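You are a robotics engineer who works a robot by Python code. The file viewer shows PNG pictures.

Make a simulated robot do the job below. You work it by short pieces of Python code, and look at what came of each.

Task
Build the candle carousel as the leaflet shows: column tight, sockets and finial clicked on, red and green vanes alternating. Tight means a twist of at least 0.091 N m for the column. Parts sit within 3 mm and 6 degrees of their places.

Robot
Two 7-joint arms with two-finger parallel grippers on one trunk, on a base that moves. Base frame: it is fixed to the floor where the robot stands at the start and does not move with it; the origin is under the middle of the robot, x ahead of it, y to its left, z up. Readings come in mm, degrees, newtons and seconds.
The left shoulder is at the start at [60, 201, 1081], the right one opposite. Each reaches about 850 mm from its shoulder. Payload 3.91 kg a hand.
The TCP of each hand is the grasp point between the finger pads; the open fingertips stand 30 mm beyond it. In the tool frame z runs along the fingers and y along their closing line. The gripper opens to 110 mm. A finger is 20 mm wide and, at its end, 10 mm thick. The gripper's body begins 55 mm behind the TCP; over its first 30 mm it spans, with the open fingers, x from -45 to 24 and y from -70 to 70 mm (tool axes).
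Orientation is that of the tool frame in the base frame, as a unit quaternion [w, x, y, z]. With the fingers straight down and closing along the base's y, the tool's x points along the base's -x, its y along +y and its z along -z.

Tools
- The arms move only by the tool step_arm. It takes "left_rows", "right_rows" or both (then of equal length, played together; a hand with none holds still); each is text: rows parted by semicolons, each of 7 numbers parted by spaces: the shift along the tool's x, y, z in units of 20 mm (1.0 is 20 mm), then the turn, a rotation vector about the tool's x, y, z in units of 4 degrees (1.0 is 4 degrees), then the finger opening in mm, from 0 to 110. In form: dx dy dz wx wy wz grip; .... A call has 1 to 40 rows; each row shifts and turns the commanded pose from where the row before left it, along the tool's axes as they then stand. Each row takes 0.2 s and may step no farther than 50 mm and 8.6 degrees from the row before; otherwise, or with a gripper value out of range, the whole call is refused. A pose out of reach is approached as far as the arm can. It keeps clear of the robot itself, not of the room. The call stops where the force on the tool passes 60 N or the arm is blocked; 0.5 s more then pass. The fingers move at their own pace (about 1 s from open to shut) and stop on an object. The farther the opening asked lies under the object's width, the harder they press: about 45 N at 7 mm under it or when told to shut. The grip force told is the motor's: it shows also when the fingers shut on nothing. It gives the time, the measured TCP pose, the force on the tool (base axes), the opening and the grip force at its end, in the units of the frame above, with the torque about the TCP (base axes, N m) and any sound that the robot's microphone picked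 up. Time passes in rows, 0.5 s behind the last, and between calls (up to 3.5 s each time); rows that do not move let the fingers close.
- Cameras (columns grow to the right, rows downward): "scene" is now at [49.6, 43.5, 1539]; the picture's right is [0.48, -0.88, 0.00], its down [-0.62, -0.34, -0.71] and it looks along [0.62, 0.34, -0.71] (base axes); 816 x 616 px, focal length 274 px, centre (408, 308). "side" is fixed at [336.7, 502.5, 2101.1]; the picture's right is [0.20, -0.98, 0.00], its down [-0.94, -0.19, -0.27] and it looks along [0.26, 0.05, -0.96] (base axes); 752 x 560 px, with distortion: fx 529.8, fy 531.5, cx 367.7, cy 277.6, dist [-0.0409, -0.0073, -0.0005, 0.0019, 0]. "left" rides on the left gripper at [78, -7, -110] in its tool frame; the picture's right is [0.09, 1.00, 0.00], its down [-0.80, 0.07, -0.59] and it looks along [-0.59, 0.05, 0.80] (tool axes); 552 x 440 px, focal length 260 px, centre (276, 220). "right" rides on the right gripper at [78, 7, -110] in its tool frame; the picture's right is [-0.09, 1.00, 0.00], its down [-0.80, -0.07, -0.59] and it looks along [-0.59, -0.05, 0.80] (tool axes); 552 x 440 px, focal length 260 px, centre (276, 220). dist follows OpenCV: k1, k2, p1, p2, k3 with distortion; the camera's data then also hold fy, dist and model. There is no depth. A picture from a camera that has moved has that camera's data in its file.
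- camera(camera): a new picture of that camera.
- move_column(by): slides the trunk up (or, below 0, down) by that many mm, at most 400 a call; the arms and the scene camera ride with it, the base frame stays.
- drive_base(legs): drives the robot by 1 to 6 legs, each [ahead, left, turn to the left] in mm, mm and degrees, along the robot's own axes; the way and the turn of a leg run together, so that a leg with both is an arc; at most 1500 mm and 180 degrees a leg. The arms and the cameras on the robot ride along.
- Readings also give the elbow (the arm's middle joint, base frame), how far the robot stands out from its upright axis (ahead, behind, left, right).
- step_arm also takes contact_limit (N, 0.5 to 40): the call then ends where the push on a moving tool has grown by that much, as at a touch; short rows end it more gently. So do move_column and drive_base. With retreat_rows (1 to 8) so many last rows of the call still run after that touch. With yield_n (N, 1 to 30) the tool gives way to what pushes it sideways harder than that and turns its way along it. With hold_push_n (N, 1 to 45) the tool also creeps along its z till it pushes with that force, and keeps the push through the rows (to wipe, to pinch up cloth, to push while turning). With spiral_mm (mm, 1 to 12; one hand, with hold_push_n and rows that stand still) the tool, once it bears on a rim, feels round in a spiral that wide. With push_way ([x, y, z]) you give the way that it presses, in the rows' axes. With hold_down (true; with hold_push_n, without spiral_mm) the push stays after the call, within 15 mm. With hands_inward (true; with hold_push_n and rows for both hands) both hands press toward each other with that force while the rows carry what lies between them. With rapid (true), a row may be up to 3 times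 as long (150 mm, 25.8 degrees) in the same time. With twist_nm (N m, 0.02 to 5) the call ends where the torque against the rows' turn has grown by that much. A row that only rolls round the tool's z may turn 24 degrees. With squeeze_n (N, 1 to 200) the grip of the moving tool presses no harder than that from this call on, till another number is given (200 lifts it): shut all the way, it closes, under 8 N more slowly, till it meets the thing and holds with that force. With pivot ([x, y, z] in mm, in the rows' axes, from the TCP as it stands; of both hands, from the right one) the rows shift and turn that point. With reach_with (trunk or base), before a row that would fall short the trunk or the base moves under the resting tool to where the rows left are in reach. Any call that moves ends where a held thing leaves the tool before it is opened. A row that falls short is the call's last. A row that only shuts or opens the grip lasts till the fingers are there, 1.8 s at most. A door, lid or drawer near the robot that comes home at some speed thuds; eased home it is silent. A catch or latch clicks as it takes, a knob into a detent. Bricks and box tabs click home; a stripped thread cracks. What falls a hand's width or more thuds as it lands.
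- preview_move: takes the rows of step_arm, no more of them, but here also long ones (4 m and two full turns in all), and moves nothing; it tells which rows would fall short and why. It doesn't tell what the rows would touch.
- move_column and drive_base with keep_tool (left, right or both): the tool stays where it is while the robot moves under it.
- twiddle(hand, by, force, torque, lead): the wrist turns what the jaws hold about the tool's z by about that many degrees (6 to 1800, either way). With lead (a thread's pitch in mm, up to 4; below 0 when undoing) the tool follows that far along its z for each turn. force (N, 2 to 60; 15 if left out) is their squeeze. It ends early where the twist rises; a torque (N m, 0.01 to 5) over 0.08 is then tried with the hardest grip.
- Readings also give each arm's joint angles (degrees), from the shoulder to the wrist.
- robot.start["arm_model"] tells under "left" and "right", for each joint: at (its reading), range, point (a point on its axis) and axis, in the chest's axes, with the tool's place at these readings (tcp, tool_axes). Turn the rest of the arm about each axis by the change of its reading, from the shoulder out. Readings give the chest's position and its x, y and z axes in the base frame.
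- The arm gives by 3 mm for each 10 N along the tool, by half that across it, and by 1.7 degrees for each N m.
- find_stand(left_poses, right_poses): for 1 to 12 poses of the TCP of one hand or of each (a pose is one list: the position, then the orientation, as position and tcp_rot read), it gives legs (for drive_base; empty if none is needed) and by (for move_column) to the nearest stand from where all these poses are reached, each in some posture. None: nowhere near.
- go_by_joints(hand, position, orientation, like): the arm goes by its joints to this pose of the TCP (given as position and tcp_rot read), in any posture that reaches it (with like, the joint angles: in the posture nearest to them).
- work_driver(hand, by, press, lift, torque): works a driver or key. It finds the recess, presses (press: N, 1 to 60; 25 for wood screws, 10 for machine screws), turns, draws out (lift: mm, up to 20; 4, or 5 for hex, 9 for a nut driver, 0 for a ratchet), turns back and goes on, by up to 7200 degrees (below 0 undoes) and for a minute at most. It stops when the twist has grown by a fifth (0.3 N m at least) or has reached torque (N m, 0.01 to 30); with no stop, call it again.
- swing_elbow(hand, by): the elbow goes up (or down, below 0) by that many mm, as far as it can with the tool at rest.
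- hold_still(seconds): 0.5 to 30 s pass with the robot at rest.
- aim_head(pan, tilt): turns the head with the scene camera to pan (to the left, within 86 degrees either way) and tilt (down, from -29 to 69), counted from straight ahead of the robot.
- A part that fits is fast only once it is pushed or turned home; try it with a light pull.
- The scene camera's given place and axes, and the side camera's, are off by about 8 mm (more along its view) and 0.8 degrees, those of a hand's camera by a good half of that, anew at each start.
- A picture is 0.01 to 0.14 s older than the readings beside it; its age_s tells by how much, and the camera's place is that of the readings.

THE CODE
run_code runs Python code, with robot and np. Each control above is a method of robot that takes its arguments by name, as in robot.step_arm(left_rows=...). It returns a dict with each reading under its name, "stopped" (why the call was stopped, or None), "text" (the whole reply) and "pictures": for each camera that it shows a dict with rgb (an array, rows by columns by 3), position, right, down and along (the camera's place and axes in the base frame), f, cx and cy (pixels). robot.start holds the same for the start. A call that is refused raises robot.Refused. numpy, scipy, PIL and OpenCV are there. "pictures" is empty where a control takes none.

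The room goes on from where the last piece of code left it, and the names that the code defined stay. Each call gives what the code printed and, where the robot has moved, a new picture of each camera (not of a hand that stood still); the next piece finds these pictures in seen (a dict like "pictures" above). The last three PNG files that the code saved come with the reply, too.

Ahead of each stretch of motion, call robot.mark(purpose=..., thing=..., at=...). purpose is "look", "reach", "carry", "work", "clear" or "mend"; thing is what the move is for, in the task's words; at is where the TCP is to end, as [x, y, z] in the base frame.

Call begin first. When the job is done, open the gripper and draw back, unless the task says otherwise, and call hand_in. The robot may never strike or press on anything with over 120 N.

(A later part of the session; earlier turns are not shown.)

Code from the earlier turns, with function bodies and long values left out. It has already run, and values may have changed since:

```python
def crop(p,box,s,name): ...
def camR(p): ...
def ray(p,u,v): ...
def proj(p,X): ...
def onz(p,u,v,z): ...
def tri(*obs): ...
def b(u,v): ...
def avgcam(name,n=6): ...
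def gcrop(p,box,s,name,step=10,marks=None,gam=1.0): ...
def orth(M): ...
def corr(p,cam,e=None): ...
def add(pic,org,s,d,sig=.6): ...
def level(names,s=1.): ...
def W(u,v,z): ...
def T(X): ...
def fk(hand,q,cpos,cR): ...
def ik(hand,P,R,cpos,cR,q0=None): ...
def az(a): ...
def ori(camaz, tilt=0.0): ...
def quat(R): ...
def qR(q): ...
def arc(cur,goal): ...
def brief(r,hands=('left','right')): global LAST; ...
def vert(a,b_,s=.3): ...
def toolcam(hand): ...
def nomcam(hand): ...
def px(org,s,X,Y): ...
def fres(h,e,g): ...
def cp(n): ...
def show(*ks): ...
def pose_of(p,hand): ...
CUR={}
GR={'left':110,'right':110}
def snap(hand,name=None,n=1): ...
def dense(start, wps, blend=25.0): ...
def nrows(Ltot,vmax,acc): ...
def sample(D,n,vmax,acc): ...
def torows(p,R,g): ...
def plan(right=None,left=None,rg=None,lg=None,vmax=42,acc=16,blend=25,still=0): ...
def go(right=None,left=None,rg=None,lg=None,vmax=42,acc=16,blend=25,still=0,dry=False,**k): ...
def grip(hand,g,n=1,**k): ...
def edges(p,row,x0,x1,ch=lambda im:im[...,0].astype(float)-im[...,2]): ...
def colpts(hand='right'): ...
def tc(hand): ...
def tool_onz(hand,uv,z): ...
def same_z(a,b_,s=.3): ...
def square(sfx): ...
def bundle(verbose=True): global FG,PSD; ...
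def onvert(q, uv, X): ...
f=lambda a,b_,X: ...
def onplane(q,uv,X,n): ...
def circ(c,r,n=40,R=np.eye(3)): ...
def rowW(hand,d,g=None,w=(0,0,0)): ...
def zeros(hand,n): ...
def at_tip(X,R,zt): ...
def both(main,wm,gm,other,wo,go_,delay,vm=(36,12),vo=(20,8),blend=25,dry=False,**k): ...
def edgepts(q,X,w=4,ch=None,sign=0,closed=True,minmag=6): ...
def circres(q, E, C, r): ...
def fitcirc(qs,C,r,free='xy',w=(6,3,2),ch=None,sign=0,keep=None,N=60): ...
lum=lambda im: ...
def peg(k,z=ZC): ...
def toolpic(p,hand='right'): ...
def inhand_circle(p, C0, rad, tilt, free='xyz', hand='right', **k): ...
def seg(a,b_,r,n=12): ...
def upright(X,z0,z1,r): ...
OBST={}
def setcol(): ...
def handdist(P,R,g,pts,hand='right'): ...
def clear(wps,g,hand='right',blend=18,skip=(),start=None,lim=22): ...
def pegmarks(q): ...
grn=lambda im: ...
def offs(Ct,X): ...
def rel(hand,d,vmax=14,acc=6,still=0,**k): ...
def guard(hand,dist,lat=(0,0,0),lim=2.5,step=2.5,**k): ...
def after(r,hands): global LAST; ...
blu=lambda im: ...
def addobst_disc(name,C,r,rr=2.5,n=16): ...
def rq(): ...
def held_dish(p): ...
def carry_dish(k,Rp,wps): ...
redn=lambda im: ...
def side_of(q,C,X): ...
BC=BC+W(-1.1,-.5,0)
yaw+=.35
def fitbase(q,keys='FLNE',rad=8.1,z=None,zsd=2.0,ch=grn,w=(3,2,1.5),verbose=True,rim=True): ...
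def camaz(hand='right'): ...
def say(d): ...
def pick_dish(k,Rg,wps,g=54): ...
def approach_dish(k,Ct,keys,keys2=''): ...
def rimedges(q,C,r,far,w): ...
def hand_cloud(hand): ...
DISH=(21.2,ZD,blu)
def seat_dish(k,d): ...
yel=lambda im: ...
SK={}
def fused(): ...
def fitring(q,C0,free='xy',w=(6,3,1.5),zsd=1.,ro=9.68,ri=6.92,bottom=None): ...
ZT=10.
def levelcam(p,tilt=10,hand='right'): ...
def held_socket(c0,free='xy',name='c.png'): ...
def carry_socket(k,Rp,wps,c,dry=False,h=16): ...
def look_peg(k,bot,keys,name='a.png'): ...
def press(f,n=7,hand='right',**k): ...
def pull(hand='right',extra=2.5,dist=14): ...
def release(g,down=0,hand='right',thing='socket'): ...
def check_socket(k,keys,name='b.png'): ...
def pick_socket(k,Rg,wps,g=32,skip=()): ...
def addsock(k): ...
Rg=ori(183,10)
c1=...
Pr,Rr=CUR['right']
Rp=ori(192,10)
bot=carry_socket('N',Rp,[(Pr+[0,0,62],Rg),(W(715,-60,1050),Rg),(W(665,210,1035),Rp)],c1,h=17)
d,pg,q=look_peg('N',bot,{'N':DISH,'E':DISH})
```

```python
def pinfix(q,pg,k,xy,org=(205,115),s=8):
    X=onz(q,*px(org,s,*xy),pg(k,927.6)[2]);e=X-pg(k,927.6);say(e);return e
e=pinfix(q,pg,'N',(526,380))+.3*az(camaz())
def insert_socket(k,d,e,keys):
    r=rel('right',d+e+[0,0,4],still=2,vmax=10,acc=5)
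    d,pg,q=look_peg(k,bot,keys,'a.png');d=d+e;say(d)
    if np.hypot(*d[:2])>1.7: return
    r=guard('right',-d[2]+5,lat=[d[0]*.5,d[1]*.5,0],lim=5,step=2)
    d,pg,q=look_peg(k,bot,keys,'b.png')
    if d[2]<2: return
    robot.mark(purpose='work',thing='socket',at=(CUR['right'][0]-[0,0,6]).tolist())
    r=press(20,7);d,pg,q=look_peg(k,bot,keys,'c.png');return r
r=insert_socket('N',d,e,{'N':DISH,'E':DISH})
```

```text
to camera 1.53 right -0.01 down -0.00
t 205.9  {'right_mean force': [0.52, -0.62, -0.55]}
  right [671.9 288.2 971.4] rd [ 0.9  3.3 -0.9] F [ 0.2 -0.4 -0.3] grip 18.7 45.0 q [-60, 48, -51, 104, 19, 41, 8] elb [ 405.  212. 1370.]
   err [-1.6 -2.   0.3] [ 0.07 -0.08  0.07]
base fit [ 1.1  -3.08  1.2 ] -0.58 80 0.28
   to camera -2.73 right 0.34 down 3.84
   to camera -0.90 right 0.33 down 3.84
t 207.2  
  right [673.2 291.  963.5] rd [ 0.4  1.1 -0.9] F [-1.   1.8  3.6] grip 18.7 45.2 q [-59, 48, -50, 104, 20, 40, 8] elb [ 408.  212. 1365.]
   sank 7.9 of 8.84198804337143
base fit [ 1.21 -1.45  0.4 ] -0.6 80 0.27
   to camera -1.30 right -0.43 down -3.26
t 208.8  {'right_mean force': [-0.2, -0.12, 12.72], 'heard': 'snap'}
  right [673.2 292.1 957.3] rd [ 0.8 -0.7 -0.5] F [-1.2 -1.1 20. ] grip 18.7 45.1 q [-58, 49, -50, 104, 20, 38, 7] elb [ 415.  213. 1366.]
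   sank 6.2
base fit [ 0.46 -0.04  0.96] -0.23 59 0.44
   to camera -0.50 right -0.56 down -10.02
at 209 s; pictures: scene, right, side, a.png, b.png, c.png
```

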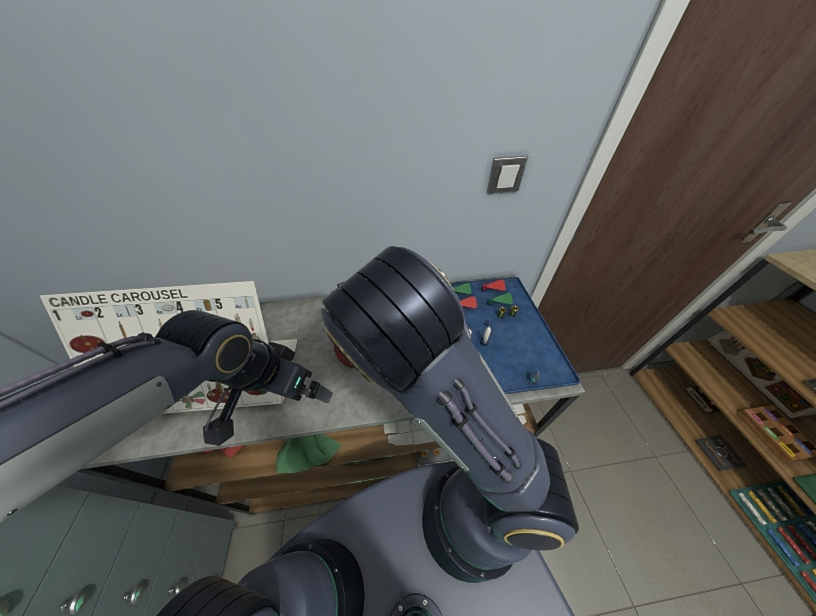

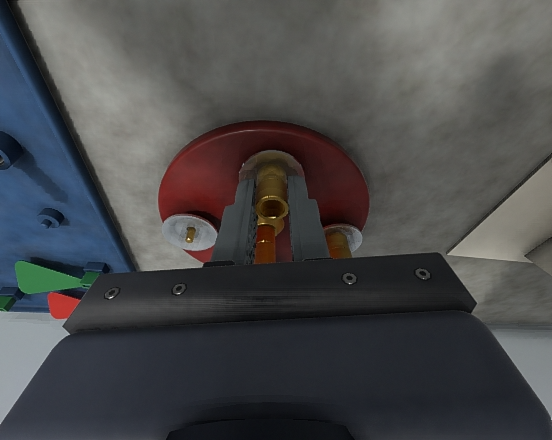

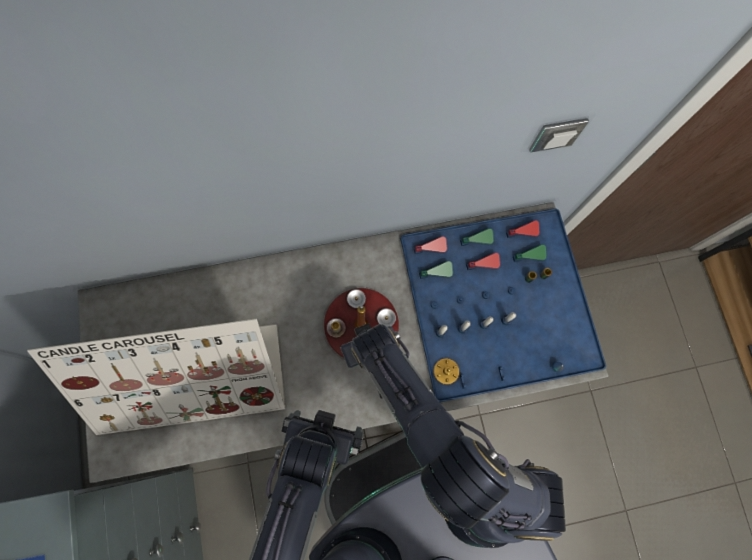

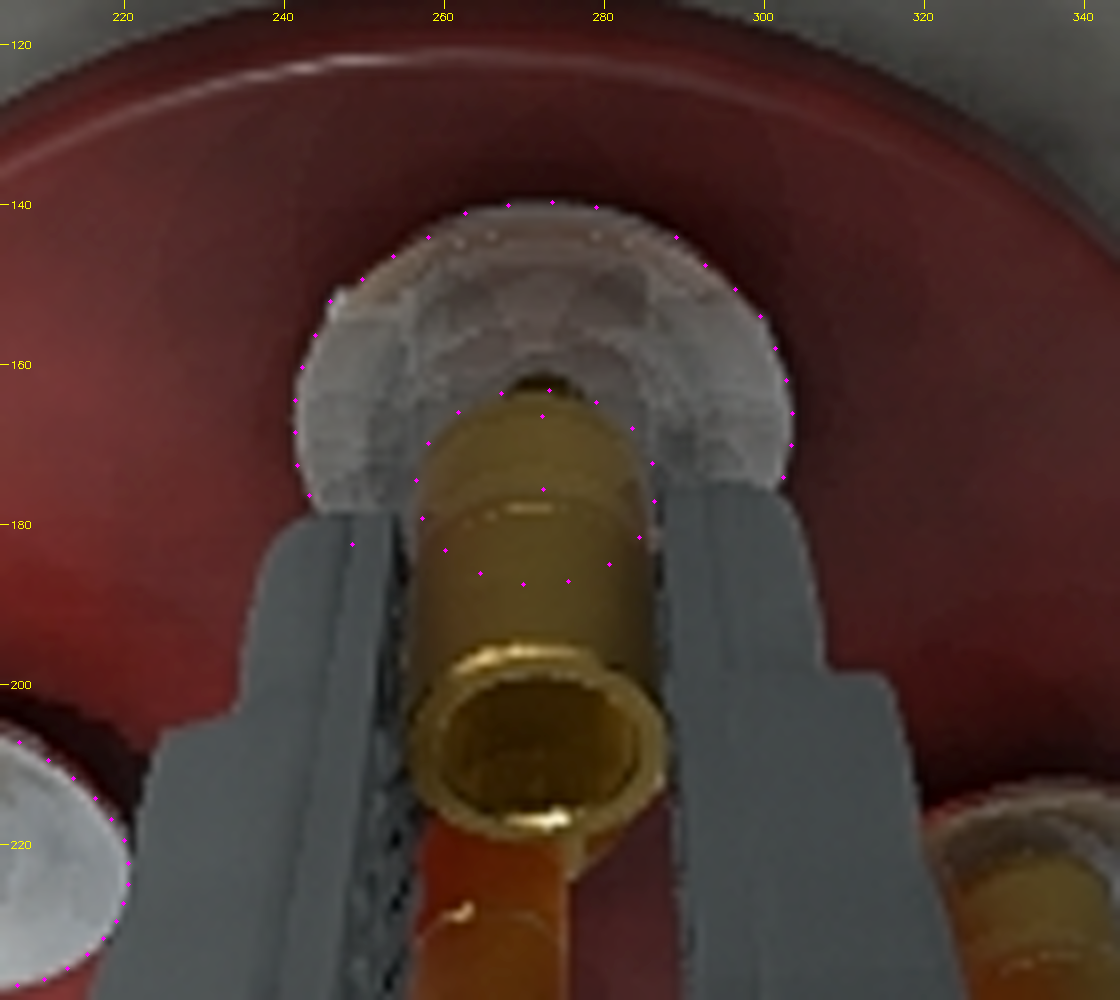

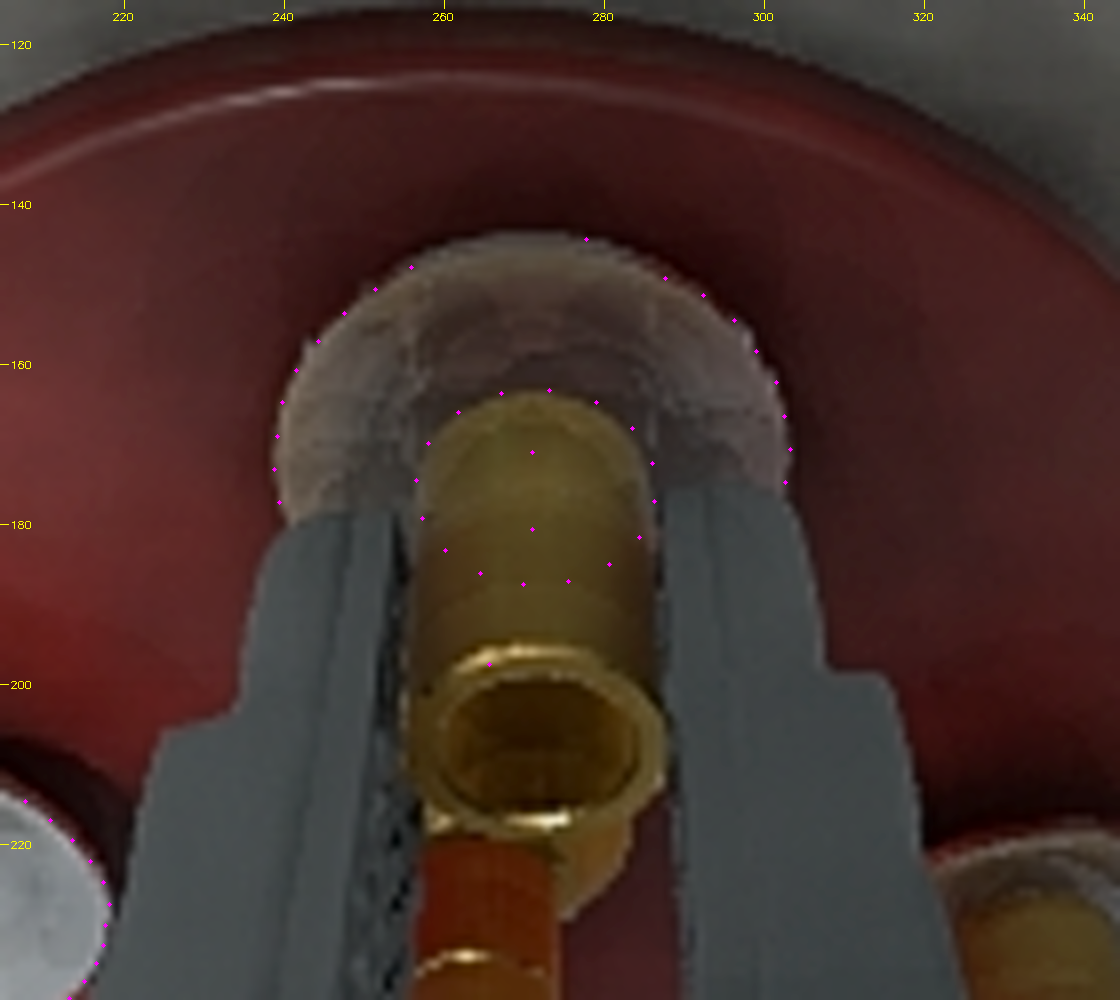

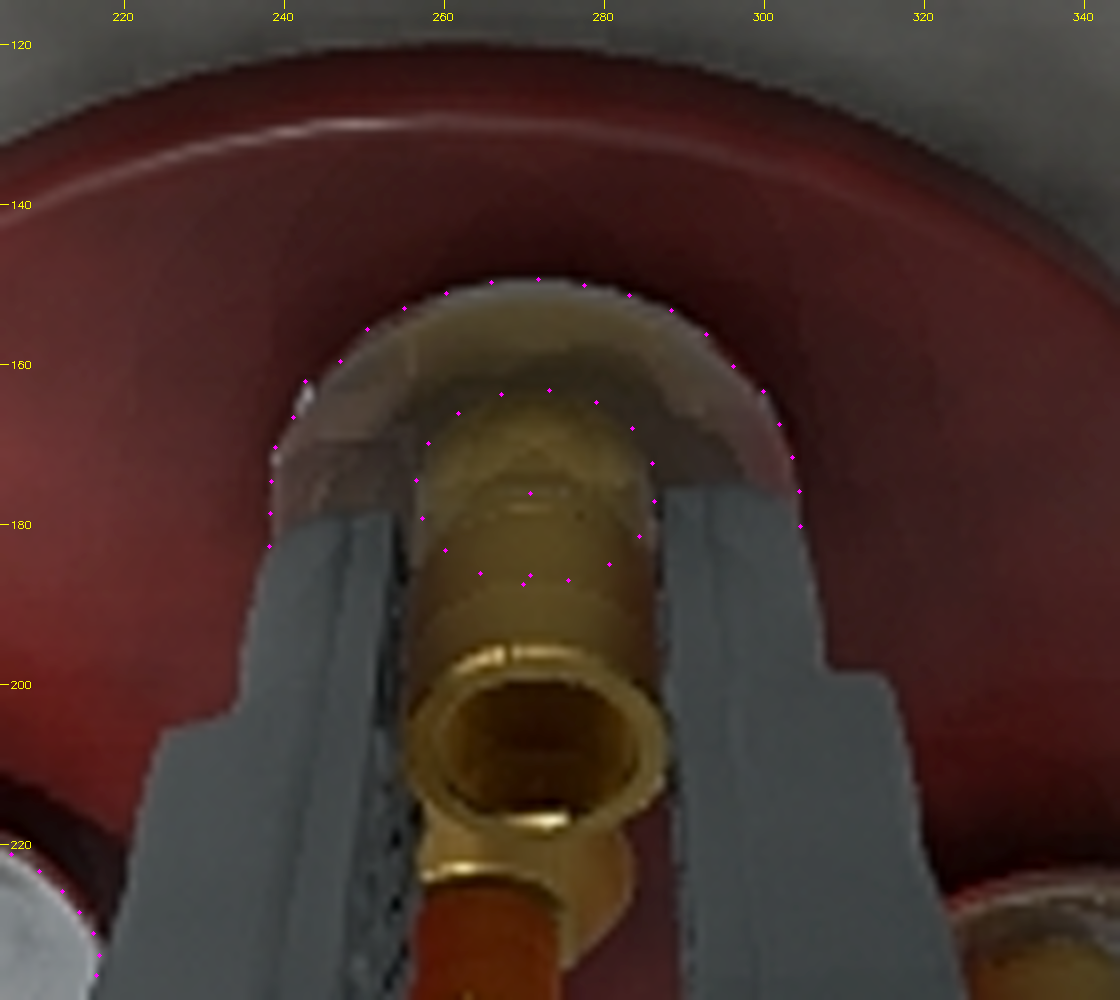

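```python
def pull(hand='right',lim=3,dist=12):
    z0=CUR[hand][0][2]
    rows=[rowW(hand,[0,0,x]) for x in [2.5,2,1.5]+[1]*int(dist-6)]
    r=robot.step_arm(**{hand+'_rows':'; '.join(rows)},contact_limit=lim);after(r,[hand]);print('   rose',round(CUR[hand][0][2]-z0,1));return r
r=pull()
d,pg,q=look_peg('N',bot,{'N':DISH,'E':DISH},'a.png')
```

```text
t 209.7 STOP stopped in row 2 (right hand): the force on the tool changed by as much as was asked; the commanded pose now l 
  right [673.2 292.1 957.3] rd [ 0.8 -0.6 -0.5] F [ 0.4  1.3 -0.6] grip 18.7 45.2 q [-59, 49, -50, 104, 20, 38, 8] elb [ 413.  214. 1366.]
   rose 0.0
base fit [ 0.43 -0.09  0.91] -0.39 65 0.48
   to camera -0.50 right -0.41 down -9.92
at 210 s; pictures: scene, side, a.png
```

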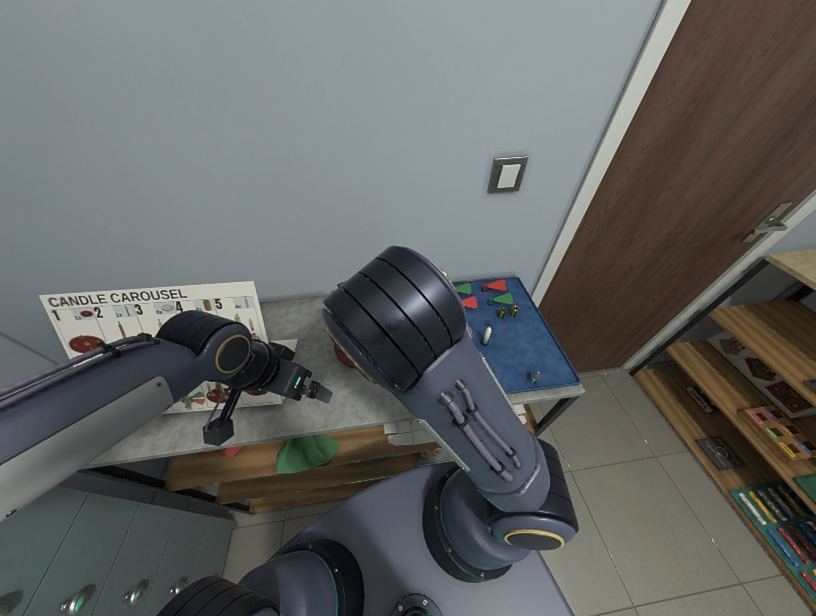

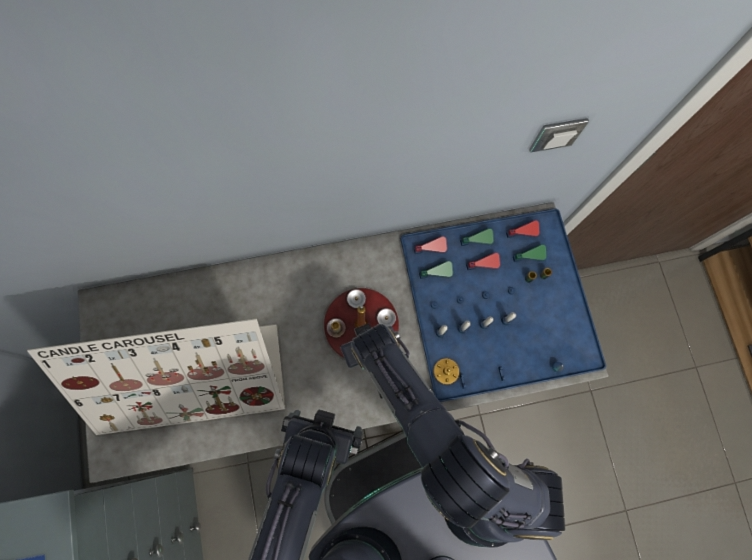

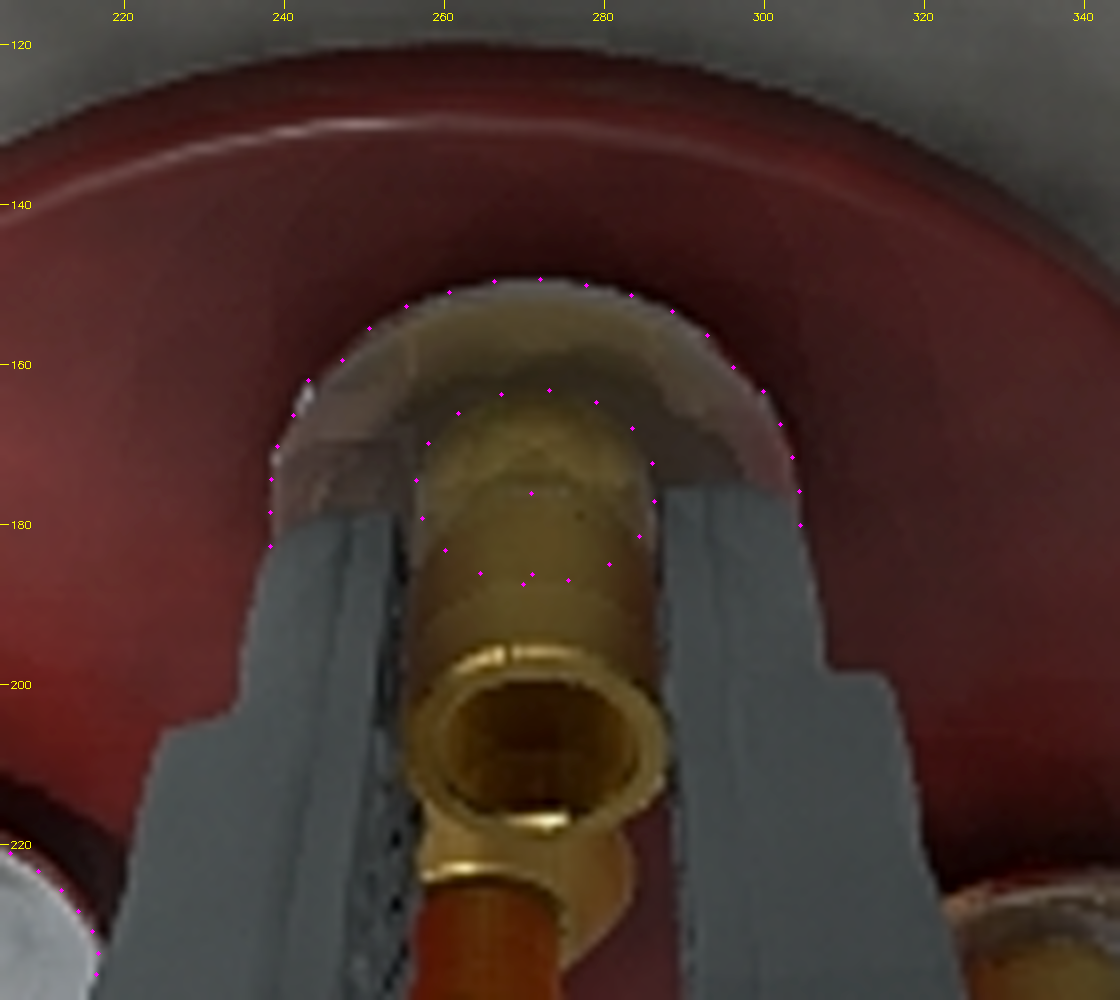

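```python
r=robot.step_arm(right_rows='; '.join([rowW('right',[0,0,.8])]*2)+'; '+zeros('right',2));after(r,['right'])
d,pg,q=look_peg('N',bot,{'N':DISH,'E':DISH},'a.png')
if r['right_mean force'][2]<-2:
    release(32,1.6);check_socket('N',{'N':DISH,'E':DISH})
```

```text
t 210.6  {'right_mean force': [0.27, 1.47, -7.3]}
  right [673.3 292.1 957.3] rd [ 0.8 -0.7 -0.5] F [ 0.9  1.9 -7.8] grip 18.7 44.5 q [-59, 49, -50, 104, 20, 38, 8] elb [ 413.  214. 1366.]
base fit [0.54 0.03 0.86] -0.33 61 0.42
   to camera -0.60 right -0.42 down -9.90
t 211.5  
  right [674.2 289.8 958.4] rd [ 0.8  2.2 -1.7] F [0.1 0.4 1. ] grip 32.8 0.0 q [-58, 49, -50, 104, 20, 39, 8] elb [ 413.  212. 1363.]
base fit [ 1.3  -1.8   1.14] -0.35 57 0.22
   to camera 0.06 right 0.12 down -0.00
   top z 946.4 (68, 0.31)
at 212 s; pictures: scene, right, side, a.png, b.png
```

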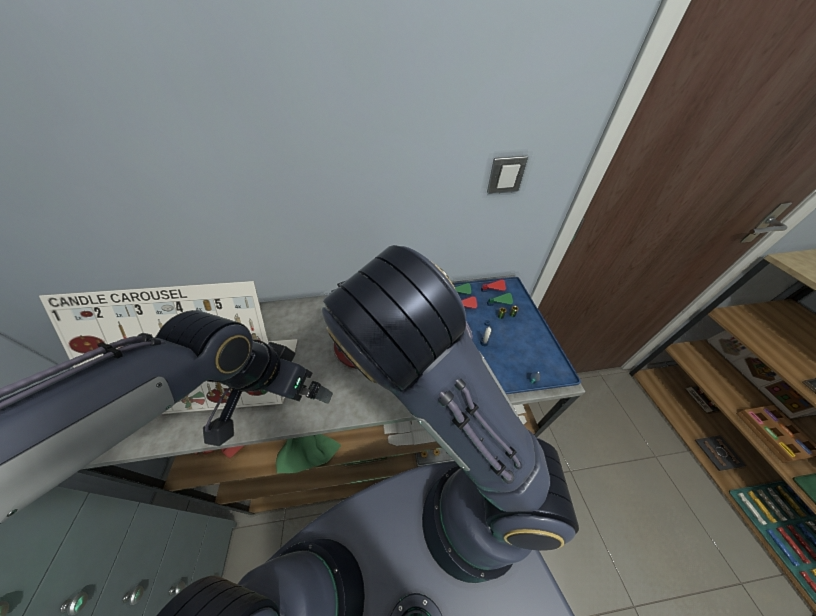

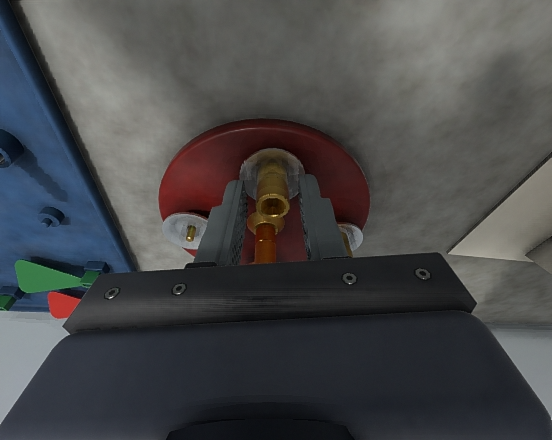

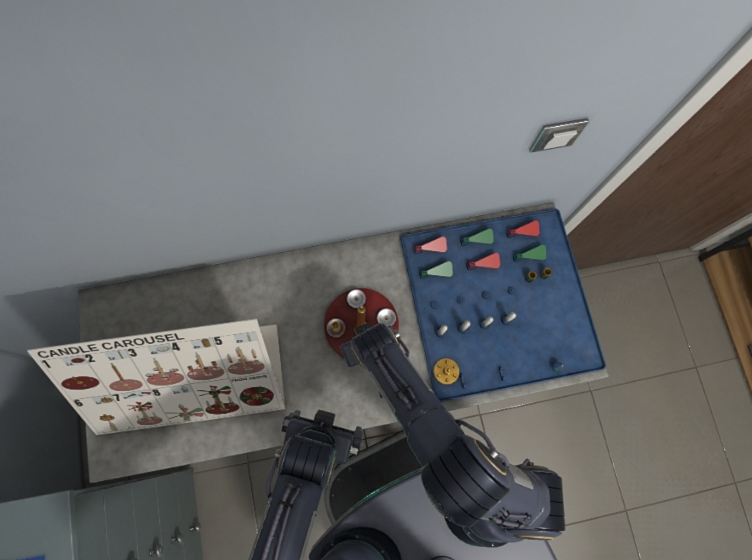

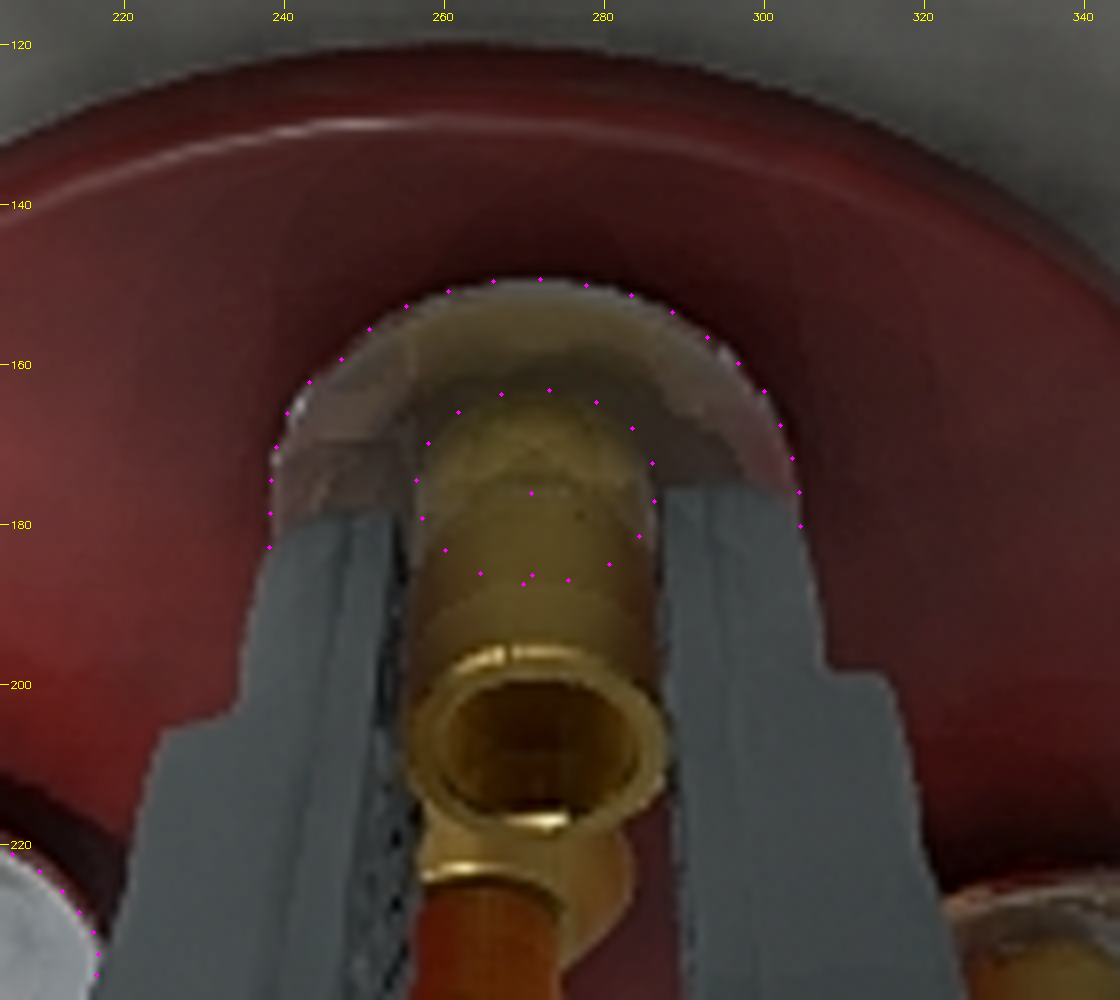

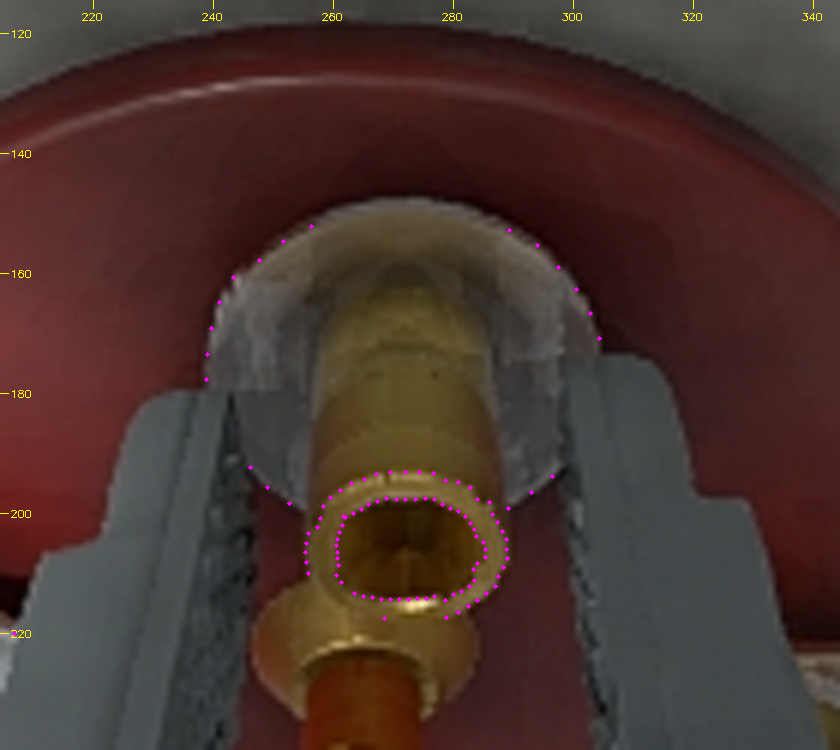

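```python
BC=BC+W(.8,-1.5,0);yaw-=.3;setcol()
addsock('N');o=OBST.pop('sockL')
Pr,Rr=CUR['right'];Rp=ori(142,10)
top=peg('L',949.);pre=at_tip(top+[0,0,30],Rp,ZT);fin=at_tip(top,Rp,ZT)
wps=[(Pr+[0,0,40],Rr),(W(672,335,1005),ori(160,10)),(pre+[0,0,4]+12*az(170),ori(144,10)),(pre,Rp)]
robot.mark(purpose='mend',thing='socket',at=fin.tolist())
assert clear(wps+[(fin,Rp)],32,skip=('dishL','dishN','sockN'))>3
go(right=wps,blend=14,vmax=30,acc=10)
OBST['sockL']=o
q=rq();pg,Es=fitbase(q,{'L':DISH,'N':DISH},w=(4,2,1.5))
C,E2,info=fitring(q,pg('L',948.5));d=C-pg('L',948.5);say(d);print(info)
gcrop(q,(130,90,360,240),5,'a.png',step=20,gam=.9,marks=np.vstack(list(Es.values())+E2))
v=C-q['position'];a=az(camaz());C=C+v*(-(d@a)/(v@a));print('top z',C[2]-pg('L',0)[2])
CN,_,info=fitring(q,pg('N',946.5));dN=CN-pg('N',946.5);v=CN-q['position'];a=v*[1,1,0]/np.linalg.norm(v[:2]);print('N top z',(CN-v*(dN@a)/(v@a))[2]-pg('L',0)[2],info)
```

```text
clear {'column': (8.2, 'motor', 0.81)}
t 214.5  
  right [729.7 349.6 987.3] rd [-0.1  2.8 -2.3] F [0.6 0.7 0.4] grip 32.8 0.0 q [-59, 67, -62, 77, 30, 64, 57] elb [ 418.  296. 1296.]
   err [-0.5 -1.  -1.5] [ 0.17  0.22 -0.03]
base fit [0.22 0.02 1.32] 0.07 98 0.19
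   to camera -0.15 right -0.22 down -0.00
(89, 0.2)
top z 948.7010536374784
N top z 946.759041209553 (88, 0.25)
at 215 s; pictures: scene, right, side, a.png
```

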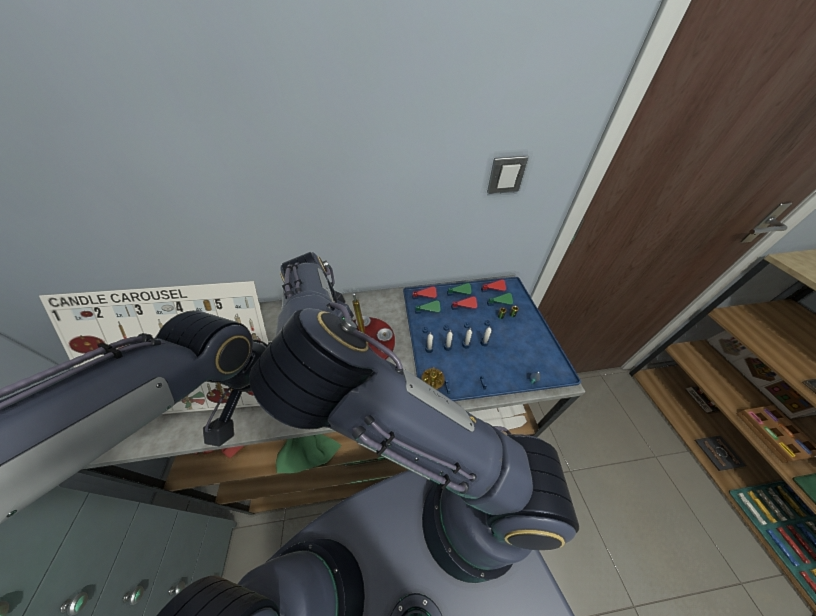

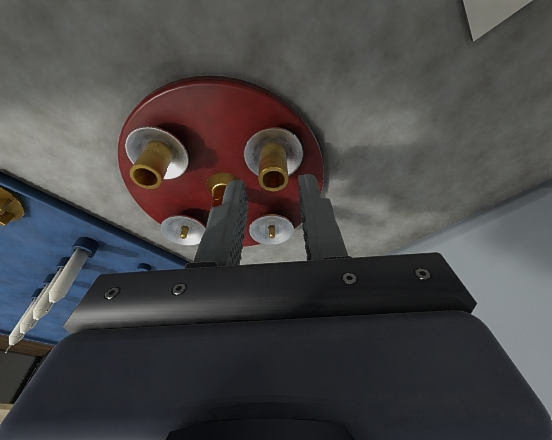

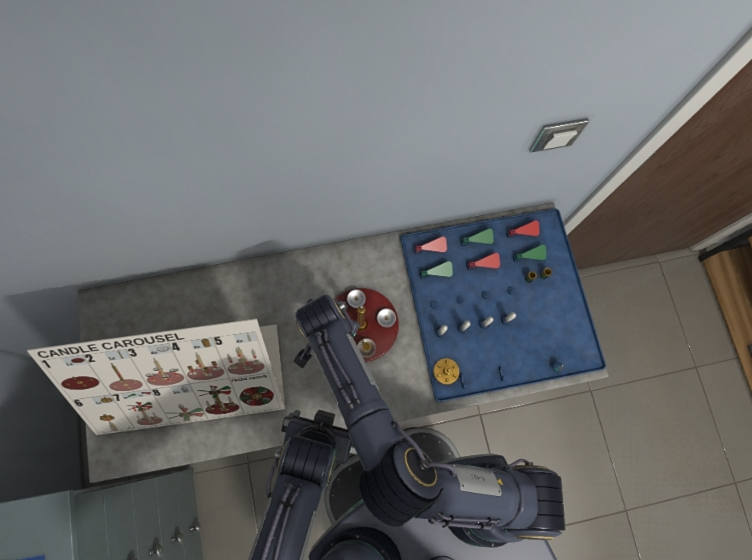

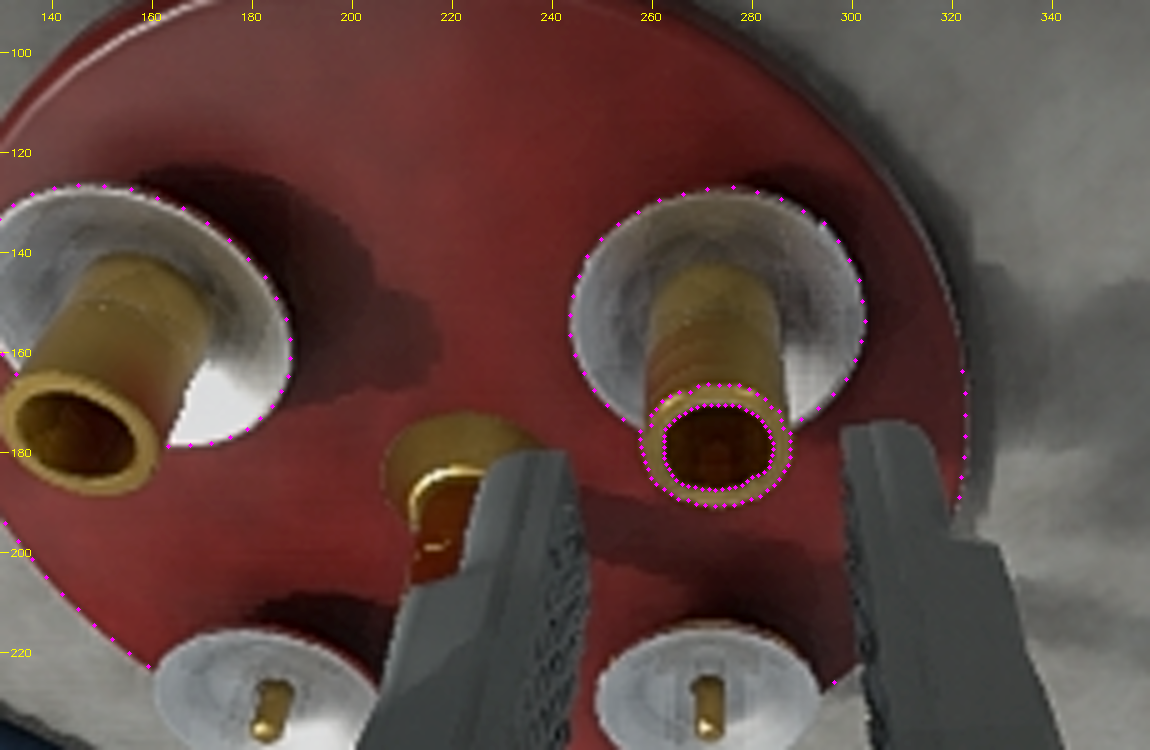

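```python
go(right=[(at_tip(C,Rp,ZT),Rp)],vmax=14,acc=6)
grip('right',0)
r=press(20,6)
def tug(hand='right',up=.9):
    pull(hand,3,7)
    r=robot.step_arm(**{hand+'_rows':rowW(hand,[0,0,up])+'; '+zeros(hand,2)});after(r,[hand]);return r[hand+'_mean force'][2]
f=tug()
if f<-1.5:
    release(32,.9);check_socket('L',{'L':DISH,'N':DISH})
```

```text
t 215.7  
  right [728.6 352.1 958.1] rd [-0.2  1.7 -0.1] F [-0.9 -0.6  0.7] grip 32.8 0.1 q [-59, 69, -60, 79, 30, 60, 57] elb [ 425.  300. 1287.]
   err [-1.7  1.7 -1.8] [-0.01 -0.27  0.11]
t 216.7  {'right_mean force': [-0.25, -1.03, 0.03]}
  right [727.9 352.2 960.3] rd [ 0.8  1.  -2.5] F [-1.5 -1.3  0.8] grip 18.4 45.1 q [-59, 69, -61, 78, 30, 60, 57] elb [ 422.  301. 1287.]
t 218.1  {'right_mean force': [-2.24, -4.95, 15.4]}
  right [729.1 352.8 958.3] rd [-0.4  0.2 -2.8] F [-4.3 -5.5 20.4] grip 18.4 44.4 q [-58, 69, -60, 78, 30, 60, 57] elb [ 424.  300. 1283.]
   sank 2.1
t 219.0 STOP stopped in row 2 (right hand): the force on the tool changed by as much as was asked; the commanded pose now l 
  right [728.5 352.9 957.9] rd [ 0.2  0.2 -2.3] F [-2.4 -3.   2.7] grip 18.4 44.9 q [-58, 69, -60, 78, 30, 60, 57] elb [ 424.  302. 1287.]
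   rose -0.3
t 219.8  {'right_mean force': [-2.9, -4.42, 0.11]}
  right [728.5 352.7 957.9] rd [ 0.4  0.3 -2.3] F [-4.8 -2.4 -0.3] grip 18.4 45.2 q [-58, 69, -60, 78, 30, 60, 57] elb [ 424.  302. 1283.]
at 220 s; pictures: scene, right, side
```

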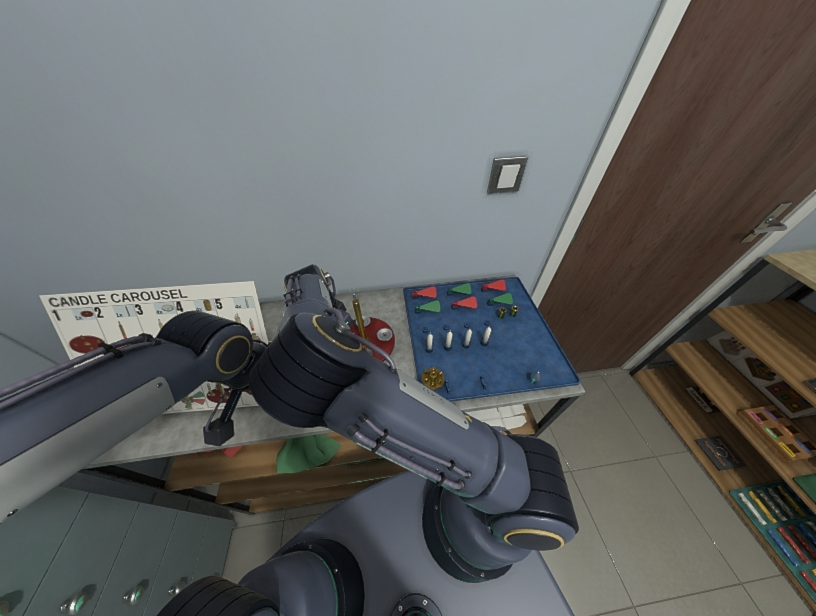

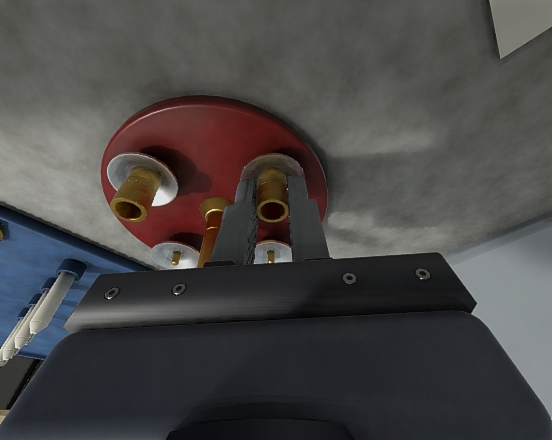

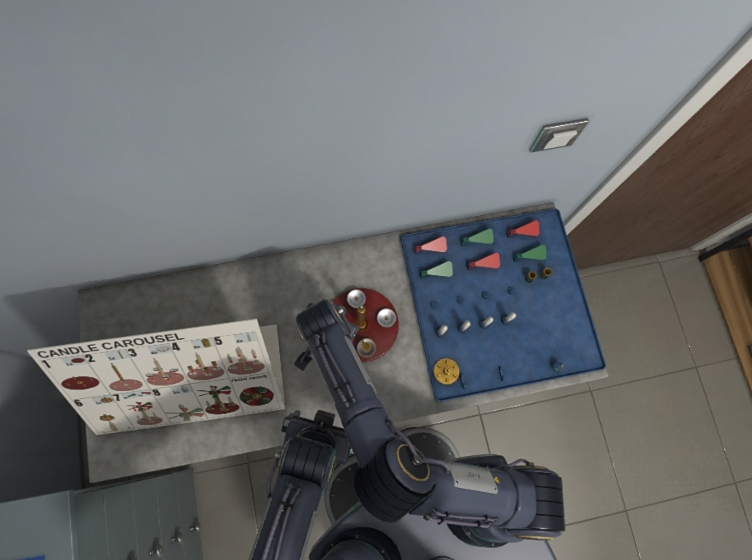

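```python
def depth(k,keys):
    q=rq();pg,Es=fitbase(q,keys,w=(4,2,1.5),verbose=False)
    C,E2,info=fitring(q,pg(k,946.7),w=(4,3,1.5));d=C-pg(k,946.7);v=C-q['position'];a=az(camaz());z=(C-v*(d@a)/(v@a))[2]-pg(k,0)[2];print('   top z',round(z,1),info);return z
depth('L',{'L':DISH,'N':DISH})
r=robot.step_arm(right_rows='; '.join([rowW('right',W(-.2,-.25,.75))]*2)+'; '+zeros('right',2));after(r,['right'])
depth('L',{'L':DISH,'N':DISH});
```

```text
top z 946.8 (84, 0.46)
t 220.7  {'right_mean force': [-0.55, -1.95, 0.26]}
  right [728.5 352.8 958. ] rd [ 0.4  0.3 -2.4] F [-1.1 -2.2  0.2] grip 18.4 45.1 q [-58, 69, -60, 78, 30, 60, 57] elb [ 426.  301. 1286.]
   top z 946.8 (84, 0.45)
at 221 s; pictures: scene, side
```

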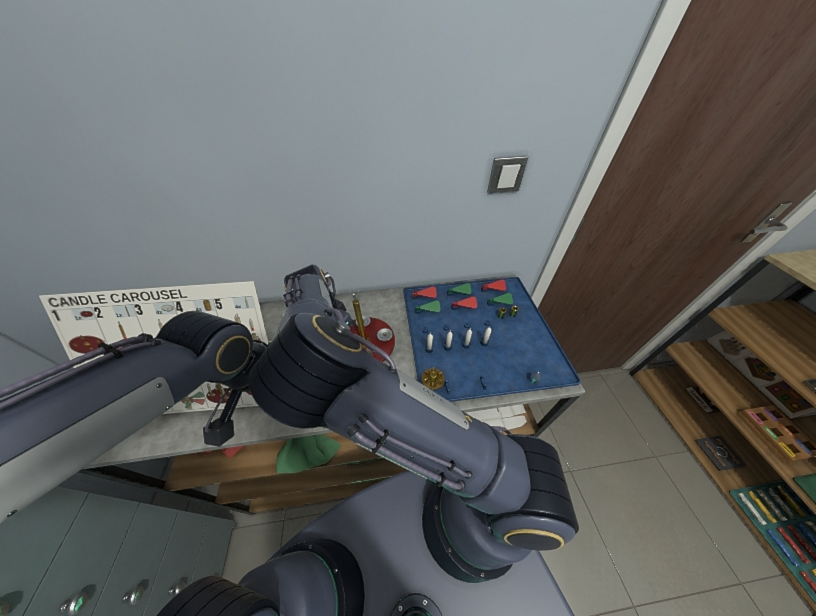

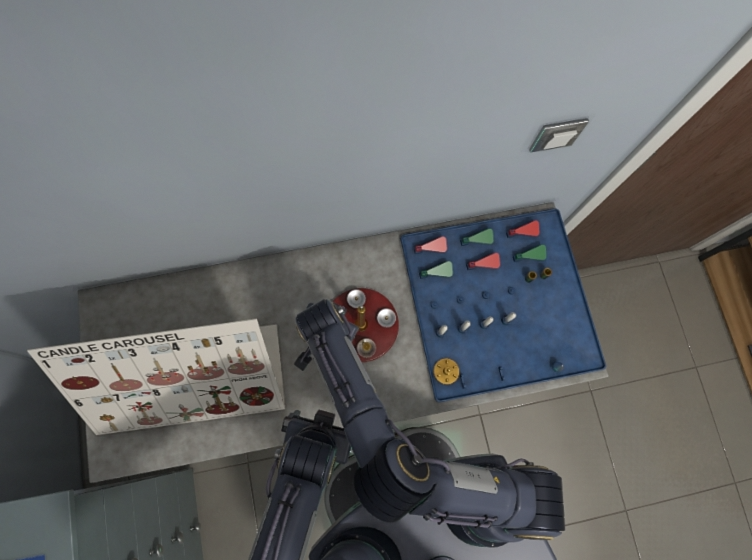

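```python
r=robot.step_arm(right_rows='; '.join([rowW('right',W(0,-.1,.6))]*7),contact_limit=3);after(r,['right'])
depth('L',{'L':DISH,'N':DISH});
```

```text
t 222.0 STOP stopped in row 4 (right hand): the force on the tool changed by as much as was asked; the commanded pose now l 
  right [728.4 351.1 958.4] rd [-0.2  1.7 -0.2] F [-2.6  0.5 -1.2] grip 18.4 45.1 q [-58, 69, -60, 79, 30, 60, 57] elb [ 423.  301. 1287.]
   top z 947.9 (81, 0.46)
at 222 s; pictures: scene, side
```

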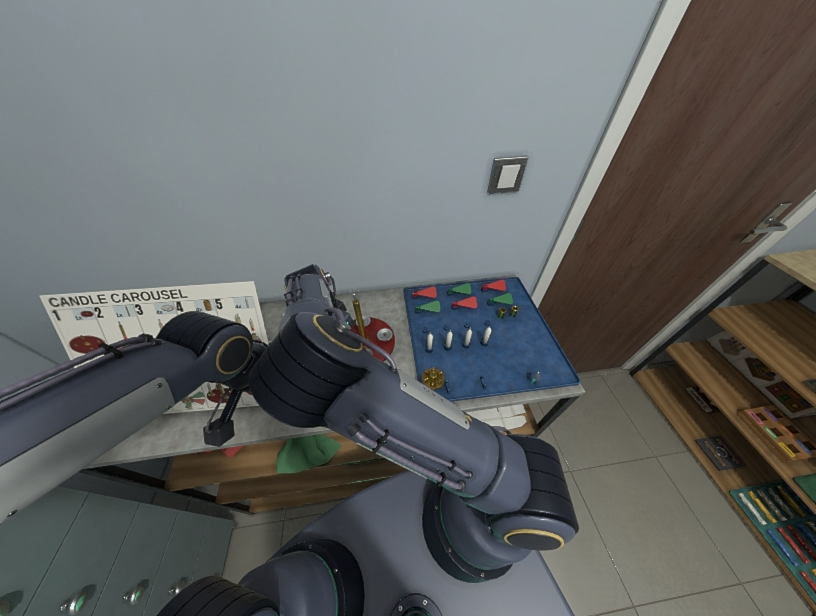

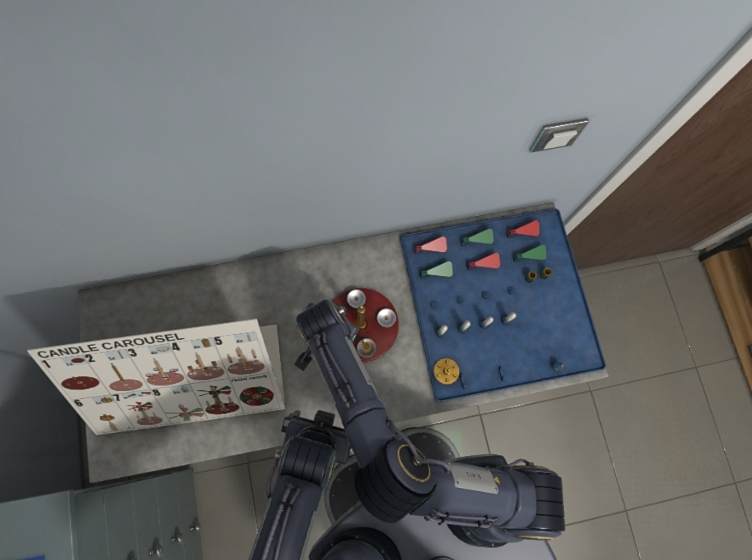

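```python
robot.mark(purpose='mend',thing='socket',at=CUR['right'][0].tolist())
z0=CUR['right'][0][2]
r=robot.step_arm(right_rows='; '.join([rowW('right',W(-.3,0,1.5))]+[rowW('right',[0,0,2.5])]*6)+'; '+zeros('right',2),contact_limit=7);after(r,['right']);print(CUR['right'][0][2]-z0)
c1=held_socket([0,0,10.],'xyz');bot=c1+ori(0,10).T@np.array([0,0,-30.])
d,pg,q=look_peg('L',bot,{'L':DISH,'N':DISH},'a.png')
```

```text
t 223.2 STOP stopped in row 3 (right hand): the force on the tool changed by as much as was asked; the commanded pose now l 
  right [729.2 352.2 959. ] rd [-0.1  0.8 -0.5] F [-0.8 -0.7  0.2] grip 18.4 45.2 q [-59, 69, -60, 79, 30, 60, 57] elb [ 421.  298. 1288.]
0.5368934645603076
held [-2.8  -0.09 12.13] (79, 0.46)
base fit [ 0.71  0.03 -0.53] -0.14 78 0.19
   to camera 0.83 right -0.14 down -9.52
at 223 s; pictures: scene, side, c.png, a.png
```

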